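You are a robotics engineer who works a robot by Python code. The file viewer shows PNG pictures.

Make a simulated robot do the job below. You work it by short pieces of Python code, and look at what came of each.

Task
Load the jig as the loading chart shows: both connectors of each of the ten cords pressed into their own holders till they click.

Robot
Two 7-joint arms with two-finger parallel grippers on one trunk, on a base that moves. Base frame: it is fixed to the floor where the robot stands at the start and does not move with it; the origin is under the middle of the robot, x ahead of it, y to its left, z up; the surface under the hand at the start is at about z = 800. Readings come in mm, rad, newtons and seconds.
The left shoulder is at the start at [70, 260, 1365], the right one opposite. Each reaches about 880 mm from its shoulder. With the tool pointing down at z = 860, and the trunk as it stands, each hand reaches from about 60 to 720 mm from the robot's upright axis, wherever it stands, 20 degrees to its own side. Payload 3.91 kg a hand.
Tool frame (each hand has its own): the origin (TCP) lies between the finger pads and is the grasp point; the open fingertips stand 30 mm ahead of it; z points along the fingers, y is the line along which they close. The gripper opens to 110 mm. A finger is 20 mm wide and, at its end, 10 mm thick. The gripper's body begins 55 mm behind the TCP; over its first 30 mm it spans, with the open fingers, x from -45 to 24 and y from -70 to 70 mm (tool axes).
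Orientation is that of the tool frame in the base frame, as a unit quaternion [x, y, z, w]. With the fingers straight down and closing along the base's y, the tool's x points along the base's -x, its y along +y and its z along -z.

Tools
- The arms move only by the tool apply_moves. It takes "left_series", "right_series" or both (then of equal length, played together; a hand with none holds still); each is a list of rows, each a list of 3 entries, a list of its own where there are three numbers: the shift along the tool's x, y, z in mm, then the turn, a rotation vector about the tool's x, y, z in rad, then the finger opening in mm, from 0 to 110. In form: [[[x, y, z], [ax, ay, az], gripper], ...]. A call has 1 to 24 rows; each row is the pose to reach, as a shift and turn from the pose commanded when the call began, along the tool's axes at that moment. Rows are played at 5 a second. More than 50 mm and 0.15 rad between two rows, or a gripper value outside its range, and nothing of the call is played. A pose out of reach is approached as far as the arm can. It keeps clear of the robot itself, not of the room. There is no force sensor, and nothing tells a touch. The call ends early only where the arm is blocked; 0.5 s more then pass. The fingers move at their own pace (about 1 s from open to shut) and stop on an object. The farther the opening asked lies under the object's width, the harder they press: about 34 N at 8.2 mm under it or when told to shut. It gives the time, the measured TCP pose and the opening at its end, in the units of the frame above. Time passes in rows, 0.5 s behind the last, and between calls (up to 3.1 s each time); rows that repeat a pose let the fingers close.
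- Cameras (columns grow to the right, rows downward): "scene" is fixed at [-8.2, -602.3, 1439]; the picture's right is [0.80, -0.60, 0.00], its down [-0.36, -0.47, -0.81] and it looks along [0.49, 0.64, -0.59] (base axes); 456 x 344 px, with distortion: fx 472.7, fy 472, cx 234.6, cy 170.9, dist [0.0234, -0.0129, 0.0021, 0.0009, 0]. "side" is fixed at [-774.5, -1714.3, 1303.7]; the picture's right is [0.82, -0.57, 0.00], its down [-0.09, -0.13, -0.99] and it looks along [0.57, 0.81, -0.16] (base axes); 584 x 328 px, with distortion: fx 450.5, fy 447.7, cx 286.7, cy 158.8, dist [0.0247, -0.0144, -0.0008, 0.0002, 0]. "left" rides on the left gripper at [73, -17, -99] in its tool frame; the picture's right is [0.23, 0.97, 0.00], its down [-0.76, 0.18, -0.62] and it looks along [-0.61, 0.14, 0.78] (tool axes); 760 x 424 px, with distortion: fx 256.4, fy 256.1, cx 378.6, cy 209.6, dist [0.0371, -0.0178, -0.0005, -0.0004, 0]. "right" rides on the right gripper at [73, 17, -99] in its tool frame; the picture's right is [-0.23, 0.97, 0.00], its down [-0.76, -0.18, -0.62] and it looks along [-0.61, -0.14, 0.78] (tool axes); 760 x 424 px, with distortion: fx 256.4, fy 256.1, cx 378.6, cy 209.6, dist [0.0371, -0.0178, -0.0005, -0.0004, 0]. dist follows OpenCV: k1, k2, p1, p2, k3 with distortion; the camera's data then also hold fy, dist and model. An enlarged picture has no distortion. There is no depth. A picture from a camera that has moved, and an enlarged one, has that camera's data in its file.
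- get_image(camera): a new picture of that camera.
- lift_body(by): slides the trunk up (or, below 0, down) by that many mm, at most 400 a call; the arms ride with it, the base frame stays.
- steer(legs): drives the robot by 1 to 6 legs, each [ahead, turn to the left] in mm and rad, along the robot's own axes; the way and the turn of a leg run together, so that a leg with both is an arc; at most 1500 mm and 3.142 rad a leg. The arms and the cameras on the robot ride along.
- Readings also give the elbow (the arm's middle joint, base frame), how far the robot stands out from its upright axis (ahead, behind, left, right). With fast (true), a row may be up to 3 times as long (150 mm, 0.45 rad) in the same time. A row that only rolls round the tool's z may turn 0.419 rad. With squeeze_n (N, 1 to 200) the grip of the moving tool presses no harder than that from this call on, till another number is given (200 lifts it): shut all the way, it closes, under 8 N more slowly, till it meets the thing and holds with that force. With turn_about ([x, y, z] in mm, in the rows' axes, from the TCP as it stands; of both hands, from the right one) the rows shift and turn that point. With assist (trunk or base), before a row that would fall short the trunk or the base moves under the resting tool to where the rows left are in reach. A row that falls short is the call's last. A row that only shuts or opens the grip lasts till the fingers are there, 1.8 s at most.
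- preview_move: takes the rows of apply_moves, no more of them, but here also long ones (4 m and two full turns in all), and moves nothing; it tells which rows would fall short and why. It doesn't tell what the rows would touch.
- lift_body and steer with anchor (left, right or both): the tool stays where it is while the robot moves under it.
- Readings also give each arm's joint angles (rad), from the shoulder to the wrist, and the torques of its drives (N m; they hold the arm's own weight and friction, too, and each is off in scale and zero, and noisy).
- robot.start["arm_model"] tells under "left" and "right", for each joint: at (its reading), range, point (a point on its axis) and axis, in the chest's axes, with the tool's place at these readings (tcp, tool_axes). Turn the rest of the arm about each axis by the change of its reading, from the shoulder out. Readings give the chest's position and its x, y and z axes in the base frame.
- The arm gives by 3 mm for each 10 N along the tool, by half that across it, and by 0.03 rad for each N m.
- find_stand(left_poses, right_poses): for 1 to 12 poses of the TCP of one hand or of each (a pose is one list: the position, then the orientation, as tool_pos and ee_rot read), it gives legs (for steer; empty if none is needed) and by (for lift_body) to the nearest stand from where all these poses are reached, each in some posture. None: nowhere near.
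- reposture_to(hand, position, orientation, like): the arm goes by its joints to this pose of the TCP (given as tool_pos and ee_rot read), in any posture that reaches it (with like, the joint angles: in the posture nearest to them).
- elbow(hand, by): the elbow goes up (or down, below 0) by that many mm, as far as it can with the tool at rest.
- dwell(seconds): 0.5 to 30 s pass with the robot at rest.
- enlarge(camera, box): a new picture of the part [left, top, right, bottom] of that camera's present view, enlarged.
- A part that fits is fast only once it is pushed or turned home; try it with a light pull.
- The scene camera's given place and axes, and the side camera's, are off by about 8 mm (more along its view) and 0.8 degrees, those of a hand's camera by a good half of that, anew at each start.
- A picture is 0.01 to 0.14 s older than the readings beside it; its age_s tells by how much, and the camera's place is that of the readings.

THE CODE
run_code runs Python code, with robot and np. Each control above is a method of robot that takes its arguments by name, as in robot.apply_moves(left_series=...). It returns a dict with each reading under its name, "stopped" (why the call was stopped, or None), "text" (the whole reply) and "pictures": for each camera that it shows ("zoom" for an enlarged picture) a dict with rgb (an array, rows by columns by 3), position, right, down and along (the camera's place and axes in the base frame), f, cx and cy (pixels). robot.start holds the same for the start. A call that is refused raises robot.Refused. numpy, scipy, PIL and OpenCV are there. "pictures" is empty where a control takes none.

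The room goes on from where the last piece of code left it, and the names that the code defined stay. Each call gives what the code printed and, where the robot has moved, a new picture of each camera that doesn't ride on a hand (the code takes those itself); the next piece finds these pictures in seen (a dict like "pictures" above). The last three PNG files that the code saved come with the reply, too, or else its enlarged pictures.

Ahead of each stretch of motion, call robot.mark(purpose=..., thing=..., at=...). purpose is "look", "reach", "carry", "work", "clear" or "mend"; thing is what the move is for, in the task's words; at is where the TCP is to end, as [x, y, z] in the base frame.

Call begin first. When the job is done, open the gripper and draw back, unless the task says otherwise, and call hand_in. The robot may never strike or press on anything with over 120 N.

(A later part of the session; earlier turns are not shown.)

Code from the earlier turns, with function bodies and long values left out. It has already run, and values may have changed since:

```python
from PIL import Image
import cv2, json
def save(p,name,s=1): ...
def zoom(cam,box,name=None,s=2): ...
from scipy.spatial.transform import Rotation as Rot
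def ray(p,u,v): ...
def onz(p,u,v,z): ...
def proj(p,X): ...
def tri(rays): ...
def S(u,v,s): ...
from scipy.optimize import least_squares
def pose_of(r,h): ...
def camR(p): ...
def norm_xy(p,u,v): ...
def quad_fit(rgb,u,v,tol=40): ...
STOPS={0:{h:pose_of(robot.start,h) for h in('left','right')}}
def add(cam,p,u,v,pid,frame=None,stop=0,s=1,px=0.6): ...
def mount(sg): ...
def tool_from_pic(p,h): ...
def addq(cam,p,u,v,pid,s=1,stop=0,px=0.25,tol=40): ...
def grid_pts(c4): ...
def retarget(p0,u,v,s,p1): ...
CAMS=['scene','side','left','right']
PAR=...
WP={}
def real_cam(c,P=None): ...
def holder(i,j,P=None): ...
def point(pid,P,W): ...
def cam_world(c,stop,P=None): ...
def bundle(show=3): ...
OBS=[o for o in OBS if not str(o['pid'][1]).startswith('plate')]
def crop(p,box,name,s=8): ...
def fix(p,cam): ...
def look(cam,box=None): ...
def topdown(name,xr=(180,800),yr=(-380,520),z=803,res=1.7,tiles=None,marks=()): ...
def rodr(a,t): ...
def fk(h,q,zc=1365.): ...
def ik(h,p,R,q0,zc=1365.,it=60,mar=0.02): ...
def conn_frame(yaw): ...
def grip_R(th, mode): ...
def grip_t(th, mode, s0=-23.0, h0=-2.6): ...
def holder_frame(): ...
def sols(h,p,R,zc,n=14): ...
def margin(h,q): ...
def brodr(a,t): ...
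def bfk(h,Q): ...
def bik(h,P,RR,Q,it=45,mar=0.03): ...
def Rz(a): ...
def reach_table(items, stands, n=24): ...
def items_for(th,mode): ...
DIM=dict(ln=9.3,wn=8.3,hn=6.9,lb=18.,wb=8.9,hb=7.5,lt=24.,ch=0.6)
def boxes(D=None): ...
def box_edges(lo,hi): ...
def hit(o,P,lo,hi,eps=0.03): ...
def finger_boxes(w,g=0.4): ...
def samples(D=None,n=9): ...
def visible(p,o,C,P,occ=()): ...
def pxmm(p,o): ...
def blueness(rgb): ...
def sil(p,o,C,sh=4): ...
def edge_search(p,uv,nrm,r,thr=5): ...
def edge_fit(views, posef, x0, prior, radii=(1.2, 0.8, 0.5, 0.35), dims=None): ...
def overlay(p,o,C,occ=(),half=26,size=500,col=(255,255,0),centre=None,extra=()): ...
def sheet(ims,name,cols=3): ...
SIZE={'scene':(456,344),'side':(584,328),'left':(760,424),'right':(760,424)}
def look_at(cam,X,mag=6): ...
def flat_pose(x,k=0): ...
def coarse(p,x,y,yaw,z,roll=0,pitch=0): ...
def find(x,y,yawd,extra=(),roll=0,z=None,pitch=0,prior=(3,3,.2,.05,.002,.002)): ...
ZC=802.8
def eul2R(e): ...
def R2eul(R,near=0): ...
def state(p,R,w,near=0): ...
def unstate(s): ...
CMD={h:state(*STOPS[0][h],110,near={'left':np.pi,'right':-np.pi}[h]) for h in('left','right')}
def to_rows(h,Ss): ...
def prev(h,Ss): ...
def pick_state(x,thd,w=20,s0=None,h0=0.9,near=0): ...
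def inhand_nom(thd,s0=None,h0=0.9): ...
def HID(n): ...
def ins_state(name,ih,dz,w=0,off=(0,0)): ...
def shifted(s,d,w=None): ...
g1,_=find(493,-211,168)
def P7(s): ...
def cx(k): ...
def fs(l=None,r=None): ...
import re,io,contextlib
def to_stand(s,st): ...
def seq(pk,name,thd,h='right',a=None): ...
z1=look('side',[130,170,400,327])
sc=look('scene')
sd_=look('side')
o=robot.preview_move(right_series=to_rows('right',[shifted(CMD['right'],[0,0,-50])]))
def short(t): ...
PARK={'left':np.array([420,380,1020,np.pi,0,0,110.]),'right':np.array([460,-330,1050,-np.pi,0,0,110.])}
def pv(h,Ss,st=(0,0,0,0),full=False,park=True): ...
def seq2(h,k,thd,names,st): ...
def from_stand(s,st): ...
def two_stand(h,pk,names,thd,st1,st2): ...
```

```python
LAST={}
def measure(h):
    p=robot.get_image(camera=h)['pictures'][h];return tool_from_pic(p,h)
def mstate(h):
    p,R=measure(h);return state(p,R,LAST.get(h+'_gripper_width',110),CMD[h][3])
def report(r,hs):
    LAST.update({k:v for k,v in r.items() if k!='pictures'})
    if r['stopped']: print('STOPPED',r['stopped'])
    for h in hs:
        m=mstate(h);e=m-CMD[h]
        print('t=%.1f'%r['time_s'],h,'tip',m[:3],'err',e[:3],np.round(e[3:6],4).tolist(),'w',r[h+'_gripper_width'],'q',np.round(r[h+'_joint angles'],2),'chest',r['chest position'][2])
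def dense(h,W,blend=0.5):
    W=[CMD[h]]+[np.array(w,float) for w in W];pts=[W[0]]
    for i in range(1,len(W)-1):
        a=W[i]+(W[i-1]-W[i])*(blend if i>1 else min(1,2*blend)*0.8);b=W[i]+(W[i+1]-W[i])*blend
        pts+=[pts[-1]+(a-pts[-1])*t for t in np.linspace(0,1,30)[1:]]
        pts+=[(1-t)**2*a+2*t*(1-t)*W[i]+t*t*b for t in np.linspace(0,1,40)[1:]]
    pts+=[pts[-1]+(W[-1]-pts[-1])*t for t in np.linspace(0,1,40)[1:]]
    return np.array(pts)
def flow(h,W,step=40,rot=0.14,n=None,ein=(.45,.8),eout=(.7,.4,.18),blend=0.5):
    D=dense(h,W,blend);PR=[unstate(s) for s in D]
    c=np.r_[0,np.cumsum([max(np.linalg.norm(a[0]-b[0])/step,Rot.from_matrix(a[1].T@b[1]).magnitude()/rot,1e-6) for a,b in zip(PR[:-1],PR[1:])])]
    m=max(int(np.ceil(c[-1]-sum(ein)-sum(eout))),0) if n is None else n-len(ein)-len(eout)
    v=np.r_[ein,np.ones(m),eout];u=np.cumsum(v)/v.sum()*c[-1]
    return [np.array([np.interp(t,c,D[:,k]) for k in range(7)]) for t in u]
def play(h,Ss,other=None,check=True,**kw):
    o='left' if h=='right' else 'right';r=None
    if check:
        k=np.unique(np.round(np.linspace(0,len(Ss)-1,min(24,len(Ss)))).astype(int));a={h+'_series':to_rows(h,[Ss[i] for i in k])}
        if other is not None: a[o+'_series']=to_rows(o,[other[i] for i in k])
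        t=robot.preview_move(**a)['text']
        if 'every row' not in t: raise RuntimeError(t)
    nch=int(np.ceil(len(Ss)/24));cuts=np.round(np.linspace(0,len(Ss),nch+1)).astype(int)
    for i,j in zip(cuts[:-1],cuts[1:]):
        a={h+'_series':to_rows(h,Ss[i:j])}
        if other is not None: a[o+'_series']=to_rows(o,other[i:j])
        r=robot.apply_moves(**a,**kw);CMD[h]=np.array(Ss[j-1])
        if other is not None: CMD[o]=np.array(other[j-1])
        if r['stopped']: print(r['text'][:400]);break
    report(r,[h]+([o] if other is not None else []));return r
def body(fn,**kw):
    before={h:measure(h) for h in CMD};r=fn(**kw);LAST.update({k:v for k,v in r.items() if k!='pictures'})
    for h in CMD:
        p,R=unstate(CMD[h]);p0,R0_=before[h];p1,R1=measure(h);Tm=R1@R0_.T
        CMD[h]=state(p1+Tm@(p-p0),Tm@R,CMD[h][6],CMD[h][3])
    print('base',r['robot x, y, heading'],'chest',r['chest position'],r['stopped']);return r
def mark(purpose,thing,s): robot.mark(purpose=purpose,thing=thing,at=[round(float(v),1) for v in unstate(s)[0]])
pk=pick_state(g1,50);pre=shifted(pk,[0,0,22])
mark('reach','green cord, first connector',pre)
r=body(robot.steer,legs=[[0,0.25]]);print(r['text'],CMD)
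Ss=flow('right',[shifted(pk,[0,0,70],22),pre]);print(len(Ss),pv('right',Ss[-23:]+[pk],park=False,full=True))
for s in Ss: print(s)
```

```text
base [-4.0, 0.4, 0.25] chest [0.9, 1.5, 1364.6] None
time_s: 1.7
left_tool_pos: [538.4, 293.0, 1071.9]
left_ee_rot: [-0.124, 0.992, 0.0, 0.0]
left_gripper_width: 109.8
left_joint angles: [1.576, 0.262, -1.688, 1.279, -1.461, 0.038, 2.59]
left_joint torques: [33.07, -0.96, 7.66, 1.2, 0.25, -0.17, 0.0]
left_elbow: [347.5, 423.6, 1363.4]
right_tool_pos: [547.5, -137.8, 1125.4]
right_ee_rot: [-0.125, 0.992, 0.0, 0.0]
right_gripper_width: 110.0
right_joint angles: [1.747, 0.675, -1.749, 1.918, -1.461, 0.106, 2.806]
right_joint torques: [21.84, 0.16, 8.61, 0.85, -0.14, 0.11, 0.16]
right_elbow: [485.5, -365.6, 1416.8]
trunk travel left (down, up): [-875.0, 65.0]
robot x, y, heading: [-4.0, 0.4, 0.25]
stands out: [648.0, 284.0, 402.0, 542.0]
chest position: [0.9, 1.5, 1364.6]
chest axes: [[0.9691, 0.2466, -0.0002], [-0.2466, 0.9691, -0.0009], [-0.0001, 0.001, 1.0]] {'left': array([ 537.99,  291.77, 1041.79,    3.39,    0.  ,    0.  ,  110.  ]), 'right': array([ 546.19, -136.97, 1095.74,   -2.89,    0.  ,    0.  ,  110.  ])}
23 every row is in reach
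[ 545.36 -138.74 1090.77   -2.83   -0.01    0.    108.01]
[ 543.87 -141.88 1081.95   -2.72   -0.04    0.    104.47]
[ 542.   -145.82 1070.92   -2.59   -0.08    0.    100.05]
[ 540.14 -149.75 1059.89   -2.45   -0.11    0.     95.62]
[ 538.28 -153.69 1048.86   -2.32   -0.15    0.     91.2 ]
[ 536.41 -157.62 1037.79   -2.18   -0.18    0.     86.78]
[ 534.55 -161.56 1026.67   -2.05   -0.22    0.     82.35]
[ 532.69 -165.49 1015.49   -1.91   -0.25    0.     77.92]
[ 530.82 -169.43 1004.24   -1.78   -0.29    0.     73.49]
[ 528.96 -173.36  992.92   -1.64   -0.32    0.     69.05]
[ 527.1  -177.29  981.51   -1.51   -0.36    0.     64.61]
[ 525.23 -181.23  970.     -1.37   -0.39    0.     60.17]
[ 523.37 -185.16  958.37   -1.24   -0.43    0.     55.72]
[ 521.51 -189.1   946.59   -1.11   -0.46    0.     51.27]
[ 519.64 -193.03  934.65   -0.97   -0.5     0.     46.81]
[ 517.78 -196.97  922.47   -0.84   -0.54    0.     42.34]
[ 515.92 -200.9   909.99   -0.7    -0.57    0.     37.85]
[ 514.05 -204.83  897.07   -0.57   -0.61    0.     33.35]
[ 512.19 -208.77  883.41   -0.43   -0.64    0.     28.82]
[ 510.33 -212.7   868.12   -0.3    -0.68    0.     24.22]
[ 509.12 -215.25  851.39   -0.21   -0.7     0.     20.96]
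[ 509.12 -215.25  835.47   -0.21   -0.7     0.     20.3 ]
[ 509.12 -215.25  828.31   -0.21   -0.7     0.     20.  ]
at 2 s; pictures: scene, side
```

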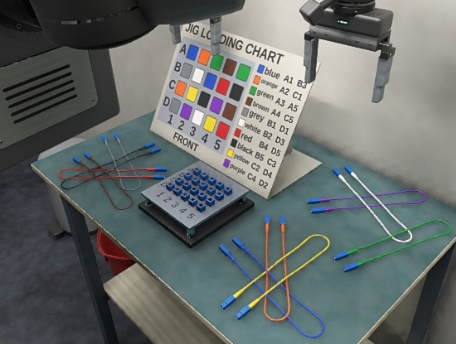

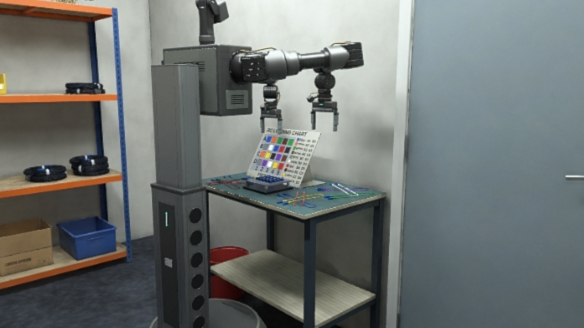

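```python
def raw_at(cam,X,mag):
    p=look(cam);u,v=proj(p,X)[0];W,H=SIZE[cam];w,h=W/mag,H/mag
    l=int(np.clip(u-w/2,0,W-w-1));t=int(np.clip(v-h/2,0,H-h-1));return zoom(cam,[l,t,l+int(np.ceil(w)),t+int(np.ceil(h))])
def new_stop():
    k=max(STOPS)+1;STOPS[k]={h:measure(h) for h in('left','right')};return k
def auto_obs(cam,stop,pids,mag,tol=40,px=0.3,maxd=6,size=None,commit=True):
    Xs=np.array([point(q,PAR,WP) for q in pids]);p0=look(cam);uv=proj(p0,Xs);W,H=SIZE[cam]
    ok=(uv[:,0]>0)&(uv[:,0]<W)&(uv[:,1]>0)&(uv[:,1]<H)&((Xs-p0['position'])@p0['along']>0.35*np.linalg.norm(Xs-p0['position'],axis=1))
    if not ok.any(): return None
    z=raw_at(cam,Xs[ok].mean(0),mag);pf=fix(z,cam);out=[]
    for q,X,o in zip(pids,Xs,ok):
        if not o: continue
        u=proj(pf,X)[0];f=quad_fit(z['rgb'],*u,tol)
        if f is None or np.linalg.norm(f[0]-u)>maxd: continue
        if size is not None:
            Cq=proj(pf,[X+a*size[0]/2*size[2]+b*size[1]/2*size[3] for a,b in((1,1),(1,-1),(-1,-1),(-1,1))])
            if max(np.linalg.norm(Cq-u+f[0]-c,axis=1).min() for c in f[1])>0.09*np.linalg.norm(Cq[0]-Cq[2])+1: continue
        if commit: add(cam,z,f[0][0],f[0][1],q,stop=stop,px=px)
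        out.append((q[1:],np.round(f[0]-u,1).tolist()))
    print(cam,len(out),out);return pf
CH=[('ch',i,j) for i in range(4) for j in range(5)];LG=[('lg',k) for k in range(9)];HO=[('h',i,j) for i in range(4) for j in range(5)]
Rch=Rot.from_euler('xyz',PAR['chart'][3:6]).as_matrix()
st=new_stop()
pl=auto_obs('left',st,CH,1.6);pr=auto_obs('right',st,LG,3,px=0.5)
save(look('left'),'a.png',1.5);save(look('right'),'b.png',1.5)
zf=raw_at('scene',STOPS[st]['right'][0]+[0,0,25],4);save(zf,'c.png',3)
```

```text
left 18 [((0, 0), [-2.1, -2.3]), ((0, 1), [-1.9, -2.3]), ((0, 2), [-2.3, -2.4]), ((1, 0), [-1.8, -2.4]), ((1, 1), [-1.8, -2.5]), ((1, 2), [-2.2, -2.8]), ((1, 3), [-2.4, -2.9]), ((1, 4), [-3.0, -3.2]), ((2, 0), [-1.7, -2.4]), ((2, 1), [-1.8, -2.6]), ((2, 2), [-2.1, -2.8]), ((2, 3), [-2.2, -3.0]), ((2, 4), [-2.9, -3.4]), ((3, 0), [-1.6, -2.5]), ((3, 1), [-1.7, -2.6]), ((3, 2), [-2.0, -2.9]), ((3, 3), [-2.2, -3.1]), ((3, 4), [-2.8, -3.5])]
right 8 [((1,), [1.7, -0.8]), ((2,), [1.6, -0.8]), ((3,), [1.5, -0.7]), ((4,), [1.6, -0.7]), ((5,), [1.6, -0.6]), ((6,), [1.4, -0.7]), ((7,), [1.0, -0.8]), ((8,), [1.1, -0.6])]
at 2 s; pictures: a.png, b.png, c.png
```

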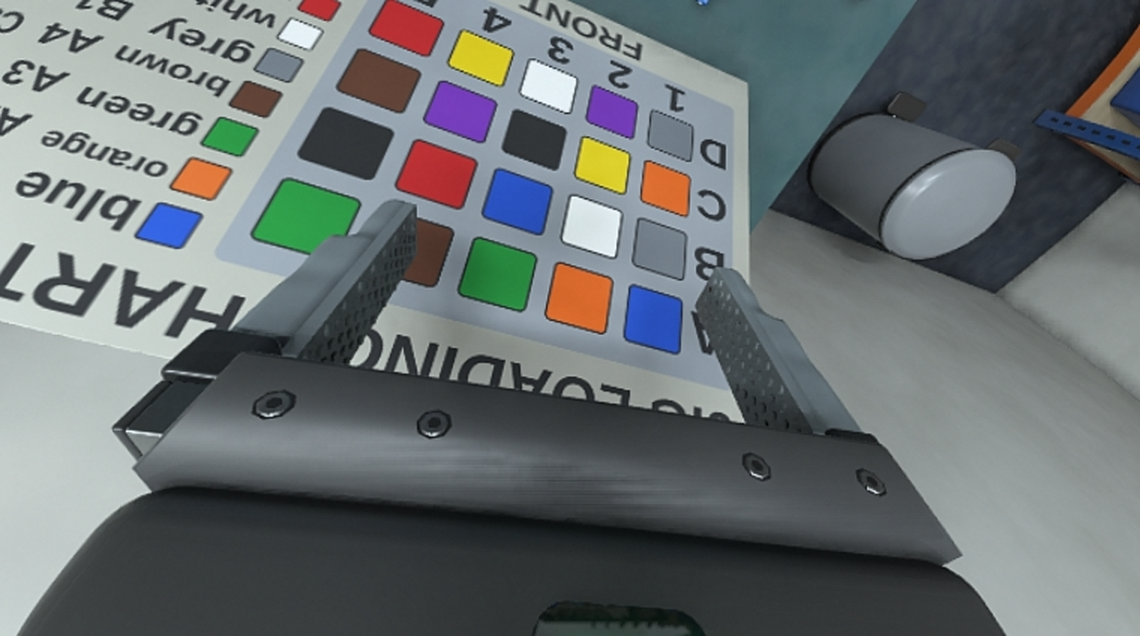

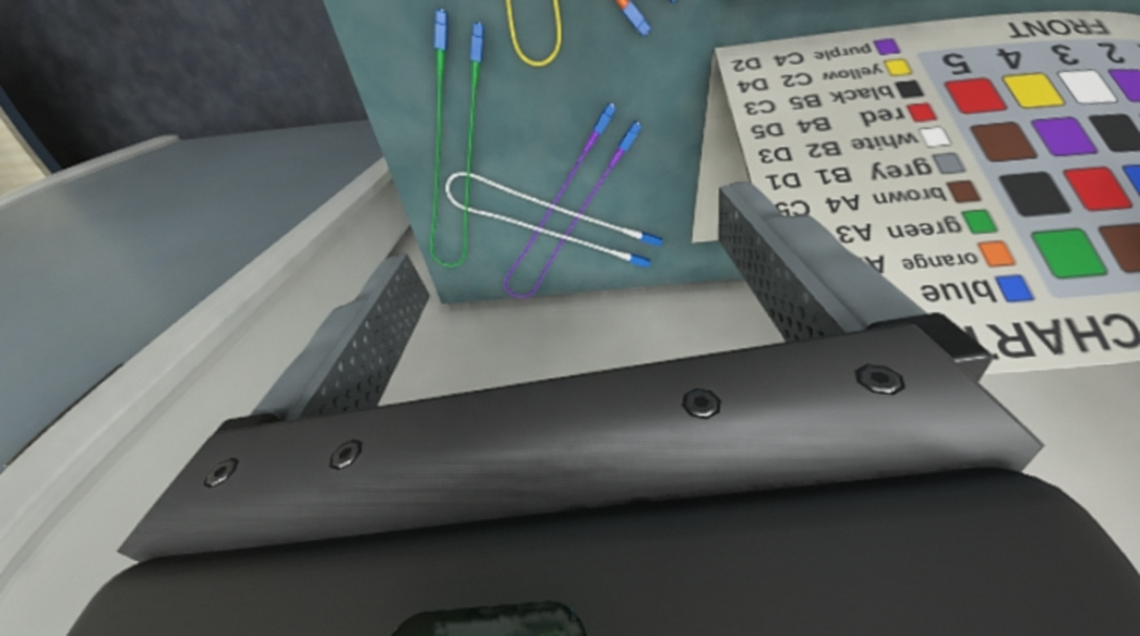

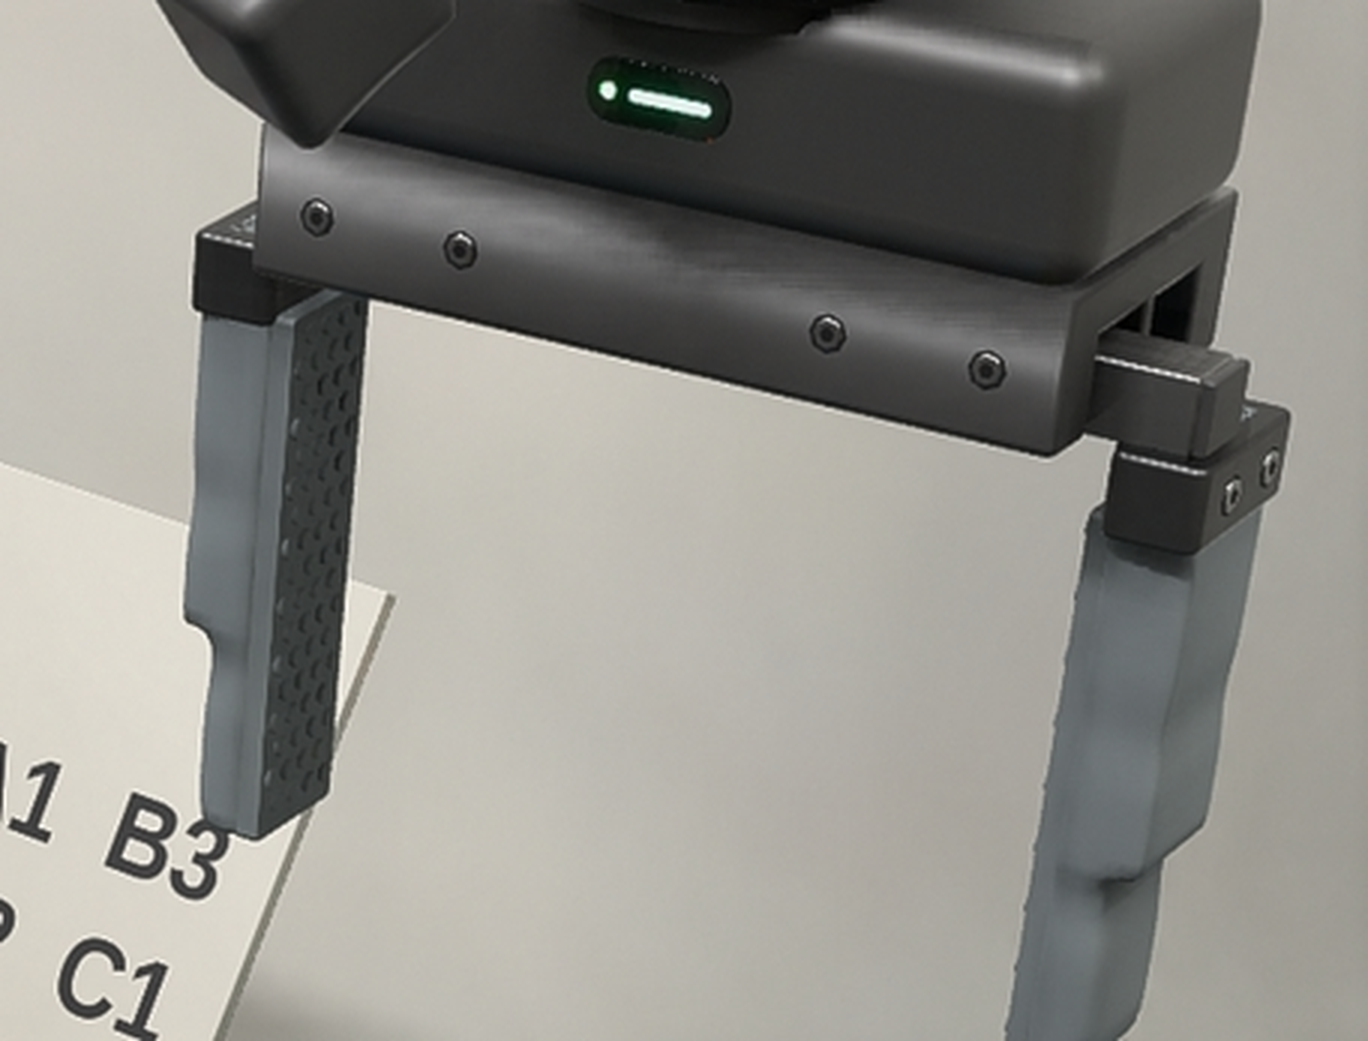

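```python
for i,(u,v) in enumerate([(986,370),(827,333),(459,250),(316,217)]): add('scene',zf,u,v,('scr',i),'right',stop=st,s=3,px=0.4)
auto_obs('right',st,CH,3,px=0.5)
bundle()
g1,_=find(493,-211,168);pk=pick_state(g1,50);pre=shifted(pk,[0,0,20])
mark('reach','green cord, first connector',pre)
r=play('right',flow('right',[shifted(pk,[0,0,70],22),pre]))
print(r['right_tool_pos'],measure('right')[0],r['right_elbow'])
def occ_of(h,w=None):
    t,R=measure(h);return [(t,R,finger_boxes(w if w is not None else LAST[h+'_gripper_width']))]
o,C=flat_pose(g1)
ph=look_at('right',o+C@[-14,0,0],4);ps=look_at('scene',o+C@[-14,0,0]+[0,0,15]);oc=occ_of('right')
sheet([overlay(ph,o,C,oc,half=40,size=700),overlay(ps,o,C,oc,half=50,size=700)],'a.png');save(look('right'),'b.png',1.5)
```

```text
right 8 [((1, 3), [1.0, -0.9]), ((1, 4), [0.9, -0.8]), ((2, 2), [0.6, -0.7]), ((2, 3), [1.0, -0.8]), ((2, 4), [0.8, -0.8]), ((3, 2), [0.7, -0.6]), ((3, 3), [1.0, -0.7]), ((3, 4), [0.8, -0.6])]
rms 0.7726338456906823
left 0 ('tip', 1, 1, 110) [-2.52  3.71]
left 0 ('tip', -1, 1, 110) [-1.86  2.42]
right 1 ('lg', 8) [-3.03 -0.19]
cam [2.2248, 2.9857, -1.2045, 0.0225, 0.0087, 0.0062, 14.7796, 1.8831, -9.656, -0.0015, -0.0052, 0.0031, -0.2783, -0.2583, 1.7757, -0.0002, 0.0044, -0.0004, -7.0032, -0.0279, 3.5866, -0.0047, 0.0005, -0.008] 
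   sd [0.871, 0.321, 0.887, 0.0, 0.001, 0.001, 2.199, 1.226, 1.84, 0.0, 0.001, 0.001, 0.225, 0.077, 0.745, 0.001, 0.001, 0.0, 0.216, 0.066, 0.744, 0.0, 0.001, 0.0]
tip [9.6131, 29.6916, 0.5595] 
   sd [0.093, 0.702, 0.132]
scr [23.6603, -63.8617, 45.7942, 25.156] 
   sd [0.199, 0.741, 0.093, 0.063]
jig [409.7825, 113.2939, 859.5267, 0.1338, 23.989, 23.9106] 
   sd [0.391, 0.507, 0.865, 0.001, 0.034, 0.03]
chart [568.5226, 361.1357, 1004.0361, 0.0015, 0.5215, 0.1398, 43.7458, 46.2551] 
   sd [0.237, 0.166, 0.769, 0.001, 0.001, 0.001, 0.029, 0.033]
conn [ 495.33 -210.14] yaw 168.5 z 802.8 pitch -0.0 roll -0.1 [117] 0.51
t=6.8 right tip [ 515.06 -213.72  825.55] err [ 2.82 -0.13 -0.76] [0.0002, 0.0026, -0.0005] w 21.1 q [ 1.23  0.31 -2.5   0.69 -1.01  1.08 -0.65] chest 1367.0
[531.9, -218.2, 849.2] [ 533.92 -217.56  848.57] [481.1, -244.2, 1224.5]
at 7 s; pictures: scene, side, a.png, b.png
```

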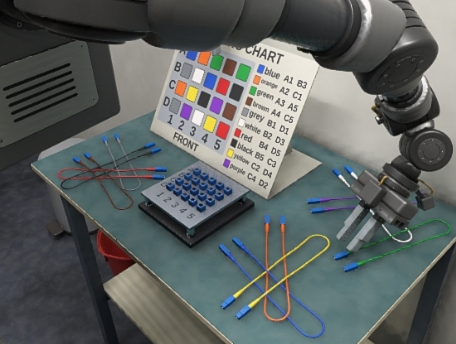

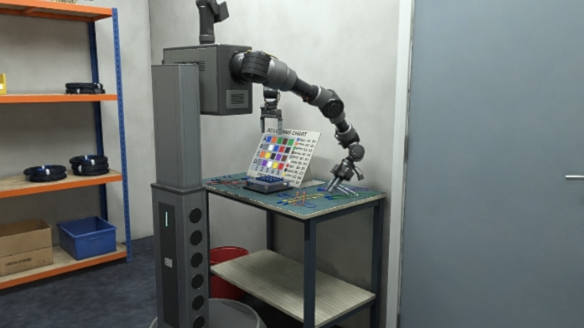

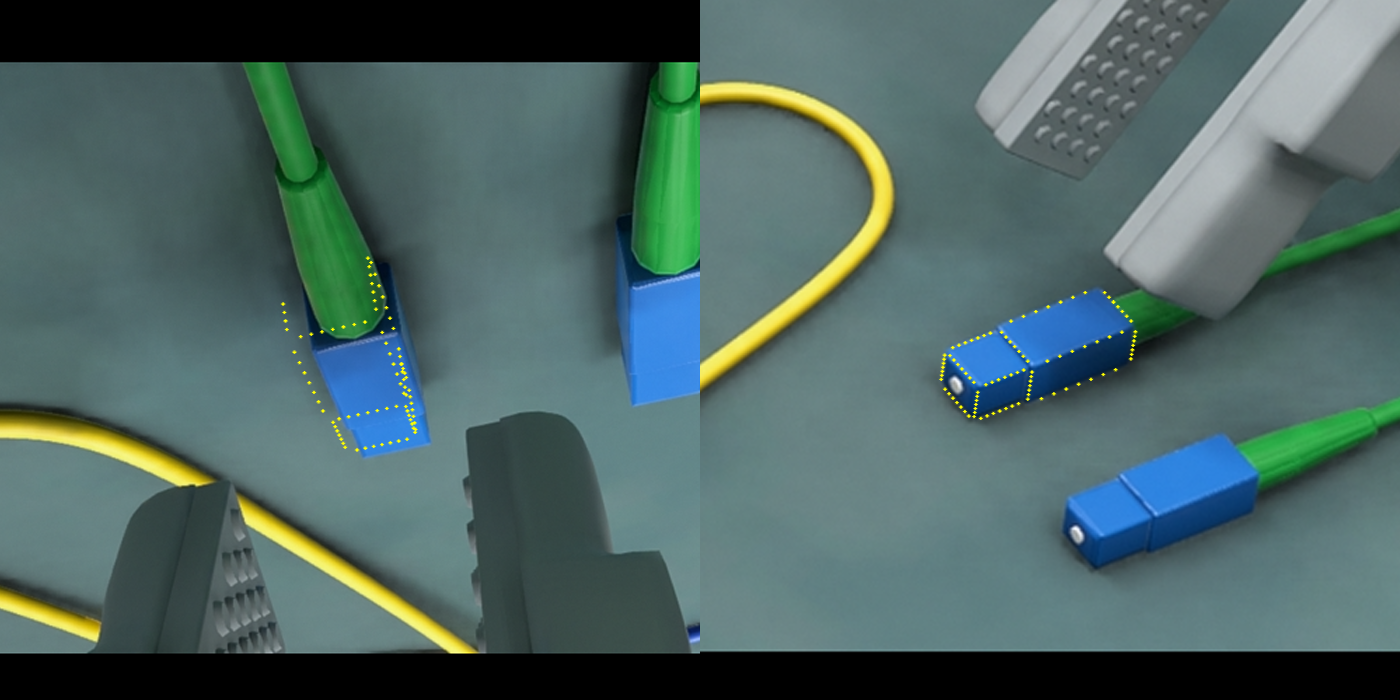

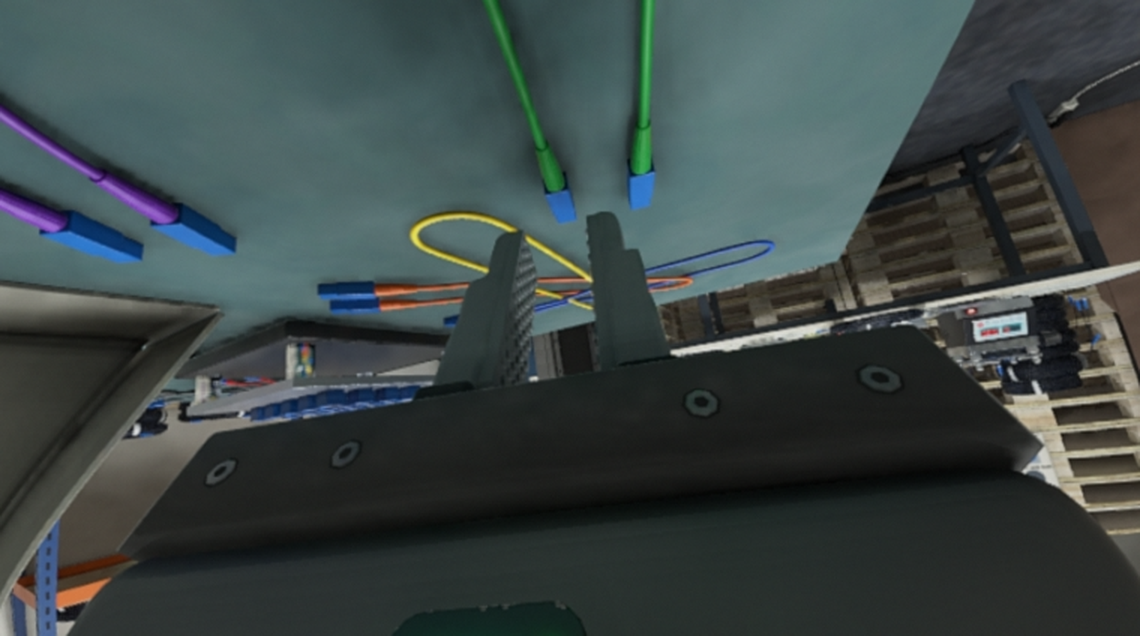

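```python
st2=new_stop();tt,Rt=STOPS[st2]['right']
zA=raw_at('right',tt+Rt@[5,0,32],6);zB=raw_at('scene',tt+Rt@[0,0,15],6);zC=raw_at('side',tt+Rt@[0,0,0],6)
def showpts(z,cam,X,name,s):
    im=np.array(Image.fromarray(z['rgb']).resize((int(z['rgb'].shape[1]*s),int(z['rgb'].shape[0]*s)),Image.LANCZOS))
    U=(proj(fix(z,cam),X)+.5)*s-.5
    for u in U: cv2.circle(im,(int(u[0]*16),int(u[1]*16)),30,(255,0,0),-1,cv2.LINE_AA,4)
    Image.fromarray(im).save(name);print(cam,U.round().tolist())
w=21.1;T4=[tt+Rt@point(('tip',a,b,w),PAR,WP) for a in(1,-1) for b in(1,-1)]
showpts(zA,'right',T4,'a.png',2);showpts(zB,'scene',T4,'b.png',3);showpts(zC,'side',T4,'c.png',2.5)
```

```text
right [[982.0, 297.0], [493.0, 401.0], [1061.0, 669.0], [608.0, 758.0]]
scene [[718.0, 728.0], [587.0, 589.0], [612.0, 686.0], [480.0, 546.0]]
side [[717.0, 517.0], [681.0, 501.0], [674.0, 482.0], [639.0, 466.0]]
at 7 s; pictures: a.png, b.png, c.png
```

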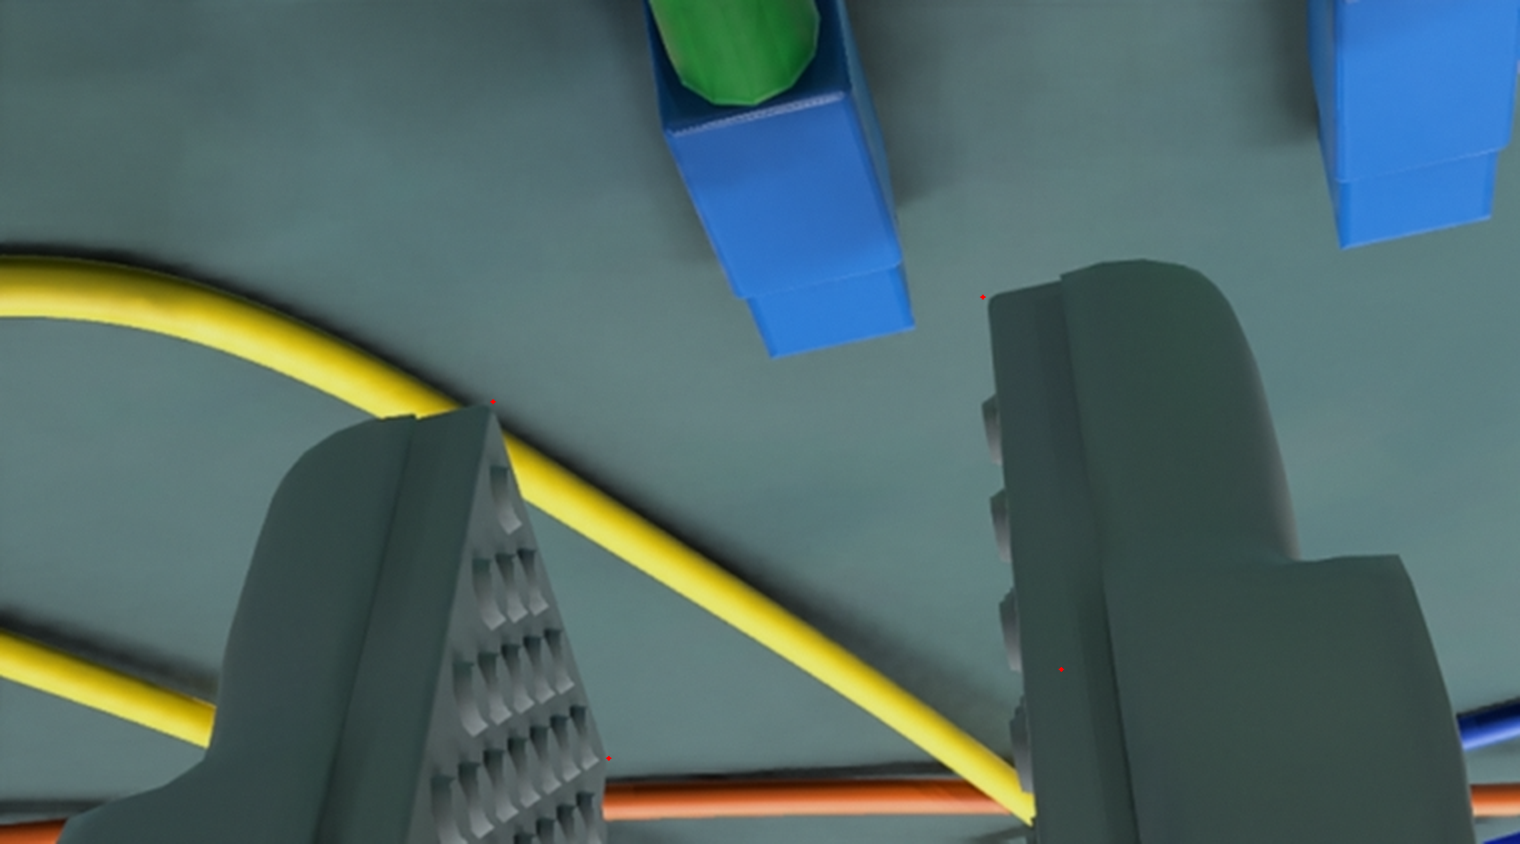

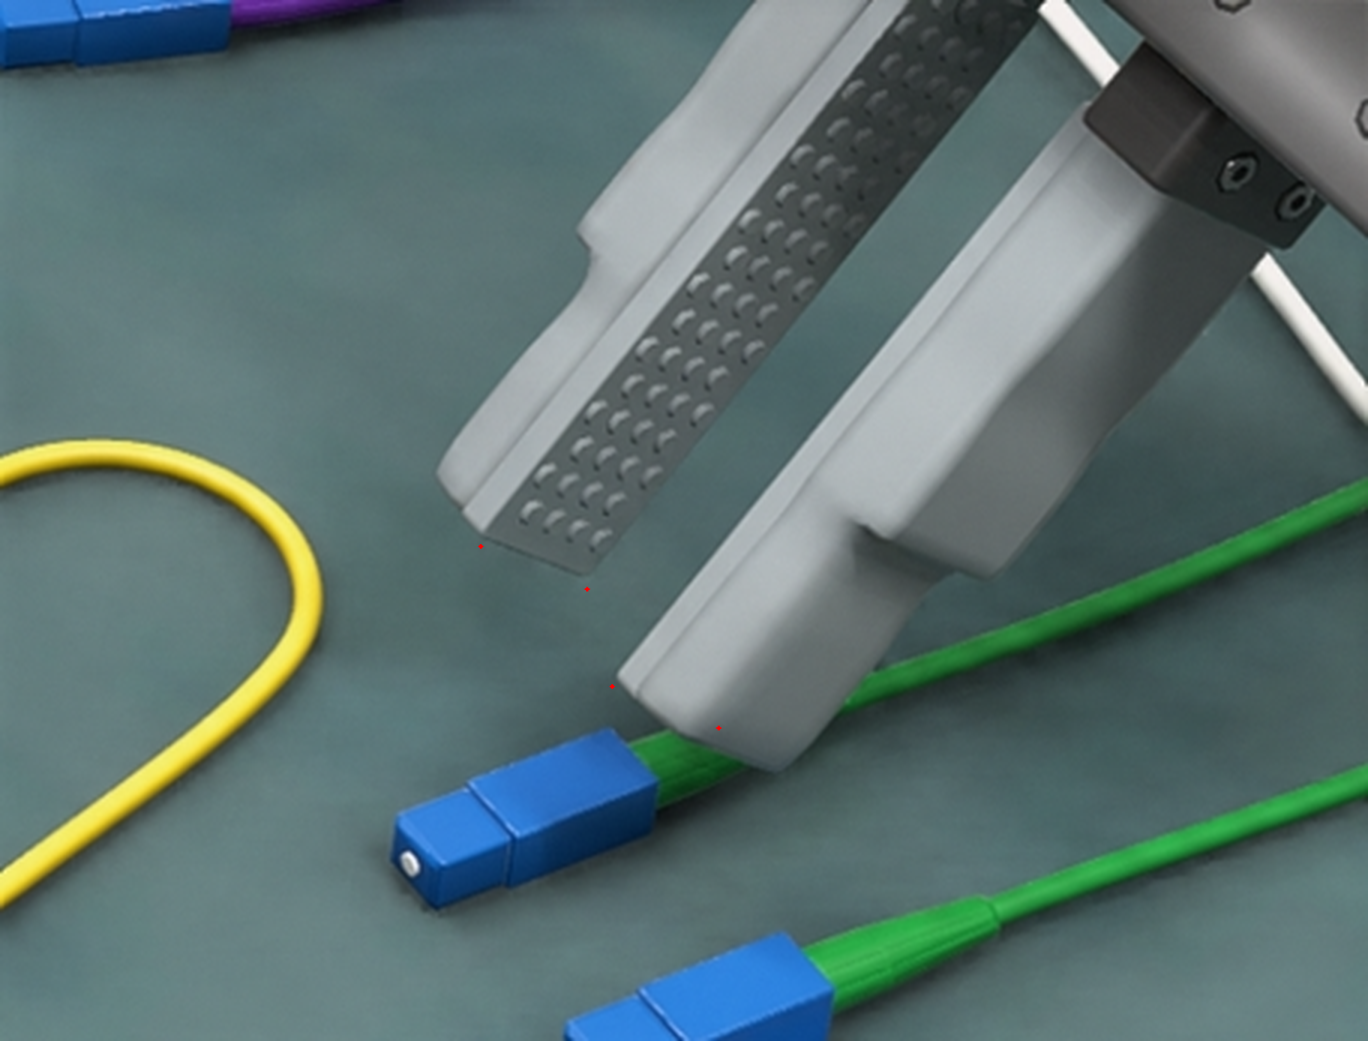

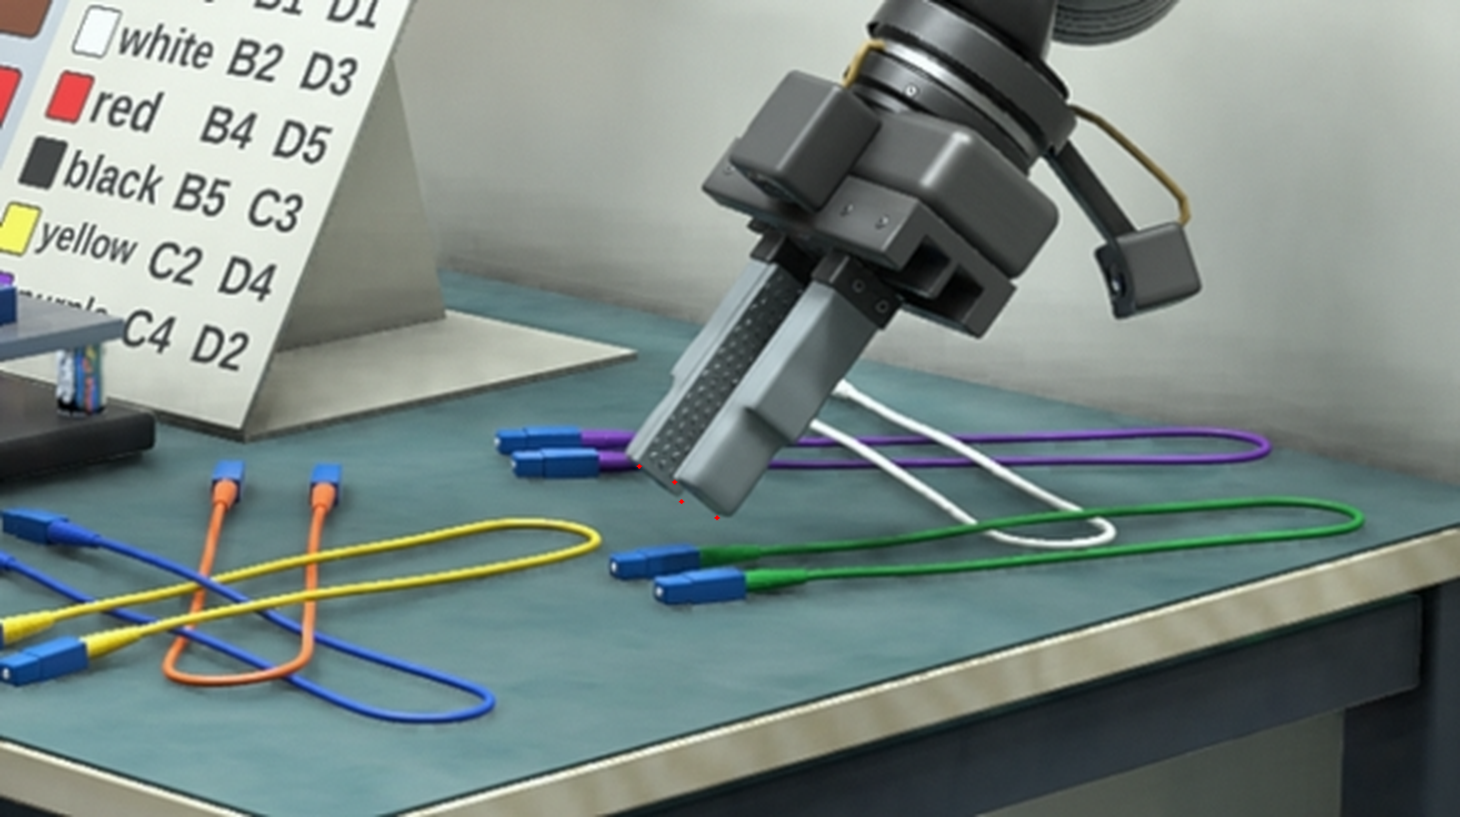

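```python
w=21.1
add('right',zA,988,297,('tip',1,1,w),'right',st2,2,1.5);add('right',zA,491,403,('tip',1,-1,w),'right',st2,2,1.5)
add('scene',zB,483,537,('tip',-1,-1,w),'right',st2,3,.8);add('scene',zB,586,576,('tip',1,-1,w),'right',st2,3,.8);add('scene',zB,615,679,('tip',-1,1,w),'right',st2,3,.8)
add('side',zC,673,475,('tip',-1,1,w),'right',st2,2.5,1);add('side',zC,680,495,('tip',1,-1,w),'right',st2,2.5,1)
def conn_obs(cam,z,stop,name,x0,occ=(),px=0.5):
    p=fix(z,cam);x=coarse(p,x0[0],x0[1],x0[2],ZC) if cam!='right' or True else x0
    x,sd,n,m=edge_fit([(p,occ)],flat_pose,x,np.array([3,3,.2,.05,.002,.002]));o,C=flat_pose(x);u=proj(p,o+C@[-14,0,0])[0]
    add(cam,z,u[0],u[1],('c',name),stop=stop,px=px);return overlay(p,o,C,occ,size=300),x
ALLC={'gr1':(493,-211,168),'gr2':(485,-241,168),'pu1':(567,-63,151),'pu2':(552,-90,151),'or1':(473,-42,50),'or2':(496,-63,50),'ye1':(266,-175,186),'ye2':(273,-205,186),'bl1':(378,-55,89),'bl2':(347,-54,89),'bk1':(428,347,0),'bk2':(427,316,0),'br1':(271,416,90),'gy1':(370,457,78)}
ims=[];CX={}
for k,(x,y,a) in ALLC.items():
    x0=[x+2,y+1,np.radians(a)];c=np.array([x,y,ZC])-14*conn_frame(x0[2])[:,0]
    im,xx=conn_obs('scene',raw_at('scene',c,6),0,k,x0);CX[k]=xx;ims.append(im);WP['c',k]=flat_pose(xx)[0]+flat_pose(xx)[1]@[-14,0,0]
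for k in('gr1','gr2','pu1','pu2'):
    im,_=conn_obs('right',raw_at('right',WP['c',k],4),st2,k,CX[k],px=1);ims.append(im)
sheet(ims,'a.png',5)
# bundle with per-stop corrections
CORR={};SIGP=np.array([.8]*3+[.002]*3);PAR['zc']=np.array([ZC])
def stop_pose(stop,h,K=None):
    t,R=STOPS[stop][h];d=(CORR if K is None else K).get((stop,h))
    return (t,R) if d is None else (t+d[:3],Rot.from_rotvec(d[3:]).as_matrix()@R)
def bundle(show=3.5,quiet=False):
    use=[o for o in OBS if o['pid'][0] not in('lg','w','c') or o['pid'] in WP]
    for o in use:
        for h in(o['cam'],o['frame']):
            if h in('left','right'): CORR.setdefault((o['stop'],h),np.zeros(6))
    keys=list(PAR);wk=list(WP);ck=list(CORR);XY=np.array([o['xy'] for o in use]);SG=np.array([o['sig'] for o in use])[:,None]
    def unpack(x):
        P={};n=0
        for k in keys: P[k]=x[n:n+len(PAR[k])];n+=len(PAR[k])
        W={k:x[n+3*i:n+3*i+3] for i,k in enumerate(wk)};n+=3*len(wk)
        return P,W,{k:x[n+6*i:n+6*i+6] for i,k in enumerate(ck)}
    def res(x):
        P,W,K=unpack(x);SP={k:stop_pose(*k,K) for k in ck};RC={c:real_cam(c,P) for c in CAMS};cache={};pc={};c3=np.zeros((len(use),3))
        for n,o in enumerate(use):
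            X=pc.get(o['pid'])
            if X is None: X=pc[o['pid']]=point(o['pid'],P,W)
            if o['frame']: tt,Rt=SP[o['stop'],o['frame']];X=tt+Rt@X
            key=(o['cam'],o['stop'])
            if key not in cache:
                t,R=RC[o['cam']]
                if o['cam'] in('left','right'): tt,Rt=SP[o['stop'],o['cam']];t,R=tt+Rt@t,Rt@R
                cache[key]=t,R
            t,R=cache[key];c3[n]=(X-t)@R
        r=((c3[:,:2]/c3[:,2:]-XY)/SG).ravel()
        pr=[P['cam']/np.array(([8]*3+[.014]*3)*2+([4]*3+[.008]*3)*2),(P['tip']-[10,30,0.5])/[.5,.3,.5],[P['chart'][3]/0.001,(P['chart'][4]-np.pi/6)/0.002],(P['jig'][4:6]-24)/0.02,[(W[k][2]-P['zc'][0])/0.2 for k in wk if k[0]=='c']]+[K[k]/SIGP for k in ck]
        return np.concatenate([r]+pr)
    x0=np.concatenate([PAR[k] for k in keys]+[WP[k] for k in wk]+[CORR[k] for k in ck])
    s=least_squares(res,x0,x_scale='jac',loss='soft_l1',f_scale=2,max_nfev=15)
    P,W,K=unpack(s.x);PAR.update(P);WP.update(W);CORR.update(K)
    r=s.fun[:2*len(use)].reshape(-1,2);print('rms',np.sqrt((r**2).mean()))
    for o,rr in zip(use,r):
        if np.linalg.norm(rr)>show: print(o['cam'],o['stop'],o['pid'],rr)
    SD=unpack(np.sqrt(np.diag(np.linalg.pinv(s.jac.T@s.jac))))[0]
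    for k in keys: print(k,np.round(PAR[k],4).tolist(),'' if quiet else '\n   sd %s'%np.round(SD[k],3).tolist())
    for k in ck: print(k,CORR[k][:3],np.round(CORR[k][3:],4).tolist())
bundle()
```

```text
rms 0.8279139715090886
right 2 ('c', 'gr2') [  1.35 -15.82]
cam [2.707, 2.7738, -0.3584, 0.0224, 0.0109, 0.0059, 12.2368, 0.3938, -8.4201, -0.0019, -0.0045, 0.0025, 0.153, 0.1186, 1.7179, -0.0001, 0.0018, 0.0059, -6.8269, 0.0185, 3.4483, -0.0044, 0.0017, -0.0085] 
   sd [1.037, 0.873, 0.906, 0.001, 0.001, 0.001, 2.516, 2.005, 2.037, 0.001, 0.001, 0.001, 0.245, 0.121, 0.371, 0.001, 0.002, 0.001, 0.239, 0.093, 0.367, 0.001, 0.002, 0.001]
tip [9.6553, 30.0268, 0.7566] 
   sd [0.079, 0.294, 0.079]
scr [23.7605, -63.8772, 45.9022, 25.2041] 
   sd [0.206, 0.353, 0.093, 0.061]
jig [409.8216, 114.0415, 858.5436, 0.1325, 23.9993, 23.9822] 
   sd [0.555, 0.554, 0.601, 0.001, 0.018, 0.02]
chart [569.1911, 362.0727, 1003.1314, 0.0007, 0.5213, 0.1346, 43.9783, 46.3774] 
   sd [0.597, 0.556, 0.579, 0.001, 0.001, 0.001, 0.053, 0.045]
zc [804.3736] 
   sd [0.683]
(0, 'left') [-0.59 -0.38 -0.33] [0.0009, 0.0013, 0.0015]
(0, 'right') [ 0.5   0.3  -0.14] [-0.0005, -0.0005, -0.0]
(1, 'left') [-0.43  0.31  0.  ] [0.0018, -0.0006, 0.0023]
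(1, 'right') [ 0.44 -0.3  -0.49] [-0.0, -0.0009, 0.0006]
(2, 'right') [-0.19 -0.38  0.81] [0.0012, -0.0007, 0.0019]
at 7 s; pictures: a.png
```

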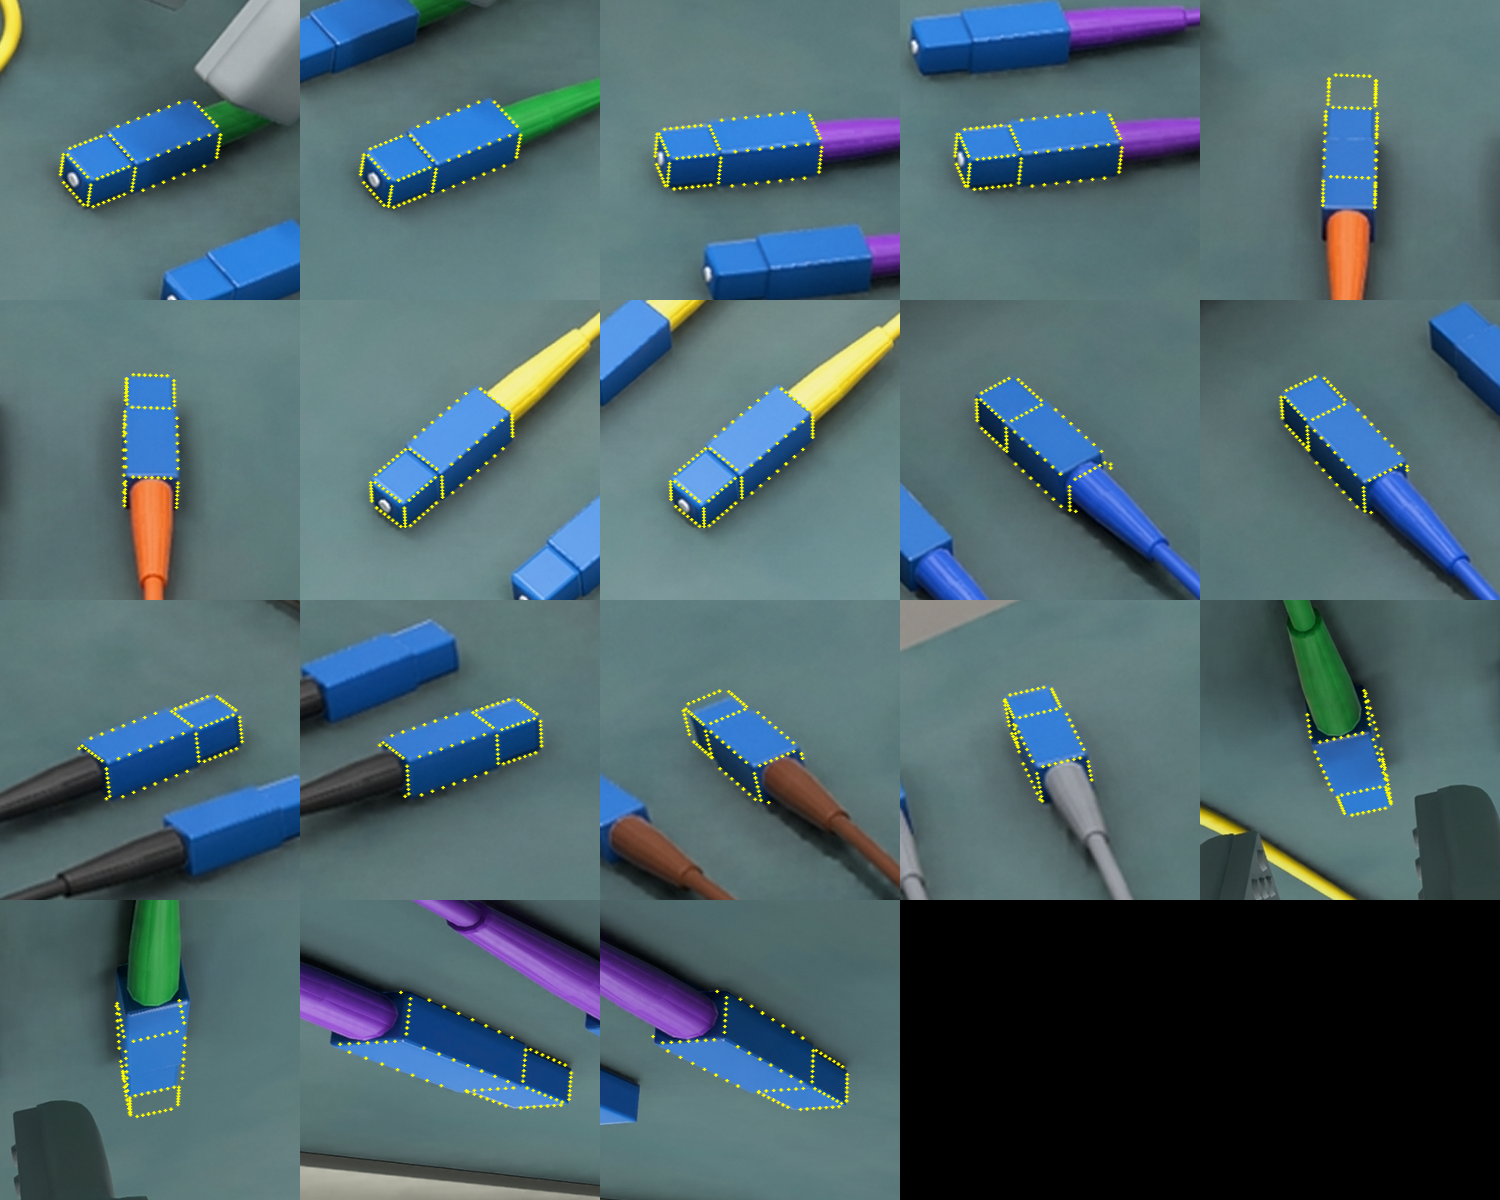

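```python
_sil=sil
def sil(p,o,C,sh=4):
    m=_sil(p,o,C);L=DIM['ln']+DIM['lb']
    if (C.T@(p['position']-o))[0]<-L:
        a=np.linspace(0,2*np.pi,12,endpoint=False);V=np.vstack([np.stack([np.full(12,-L-d),r*np.cos(a),r*np.sin(a)],1) for d,r in((0,3.6),(10,3.3),(24,2.2))])
        cv2.fillConvexPoly(m,cv2.convexHull(np.round(proj(p,o+V@C.T)*16).astype(np.int32)),0,shift=4)
    return m
ZC=float(PAR['zc'][0])
OBS=[o for o in OBS if not(o['pid'] in(('c','or1'),('c','br1'),('c','bl1'),('c','gy1')) or (o['pid']==('c','gr2') and o['cam']=='right'))]
ims=[]
for k in('or1','br1','bl1','gy1'):
    x,y,a=ALLC[k];im,xx=conn_obs('scene',raw_at('scene',WP['c',k],6),0,k,[x,y,np.radians(a)]);CX[k]=xx;ims.append(im);WP['c',k]=flat_pose(xx)[0]+flat_pose(xx)[1]@[-14,0,0]
im,_=conn_obs('right',raw_at('right',WP['c','gr2'],4),st2,'gr2',CX['gr2'],px=1);ims.append(im)
sheet(ims,'a.png',5);bundle(quiet=True);ZC=float(PAR['zc'][0])
g1,ps=find(493,-211,168)
tt,Rt=stop_pose(st2,'right');cur=state(tt,Rt,21);print('true state',cur,'cmd',CMD['right'],cur-CMD['right'])
print(pick_state(g1,50))
```

```text
rms 0.31208508243987276
cam [1.5103, 3.8067, 2.296, 0.0212, 0.0134, 0.0032, 5.2969, 1.0697, -2.3478, -0.0032, -0.0019, -0.0004, -0.097, 0.2125, 1.6303, 0.0001, 0.0034, 0.007, -7.1571, 0.1531, 3.4101, -0.0039, 0.0035, -0.0067] 
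tip [9.6161, 30.0348, 0.7326] 
scr [23.5429, -63.8748, 45.8963, 25.204] 
jig [409.6226, 114.329, 858.5145, 0.1295, 24.0046, 23.9975] 
chart [570.2602, 362.5612, 1002.5315, 0.0001, 0.5234, 0.1318, 44.0518, 46.4568] 
zc [803.4046] 
(0, 'left') [-0.1  -0.27 -0.5 ] [0.0005, 0.0017, 0.0002]
(0, 'right') [0.04 0.24 0.47] [-0.001, 0.0001, -0.0006]
(1, 'left') [ 0.28  0.71 -0.13] [0.0019, -0.0004, 0.0011]
(1, 'right') [ 0.38 -0.32 -0.15] [-0.0001, -0.0002, 0.0001]
(2, 'right') [-0.71 -0.36  0.32] [-0.0007, 0.0005, -0.0002]
conn [ 492.65 -211.68] yaw 168.4 z 803.4 pitch -0.0 roll -0.0 [117] 0.4
true state [ 514.34 -214.09  825.88   -0.2    -0.7    -0.     21.  ] cmd [ 512.25 -213.59  826.31   -0.2    -0.7     0.     20.  ] [ 2.09 -0.51 -0.43  0.    0.   -0.    1.  ]
[ 509.56 -215.16  806.92   -0.2    -0.7     0.     20.  ]
at 7 s; pictures: a.png
```

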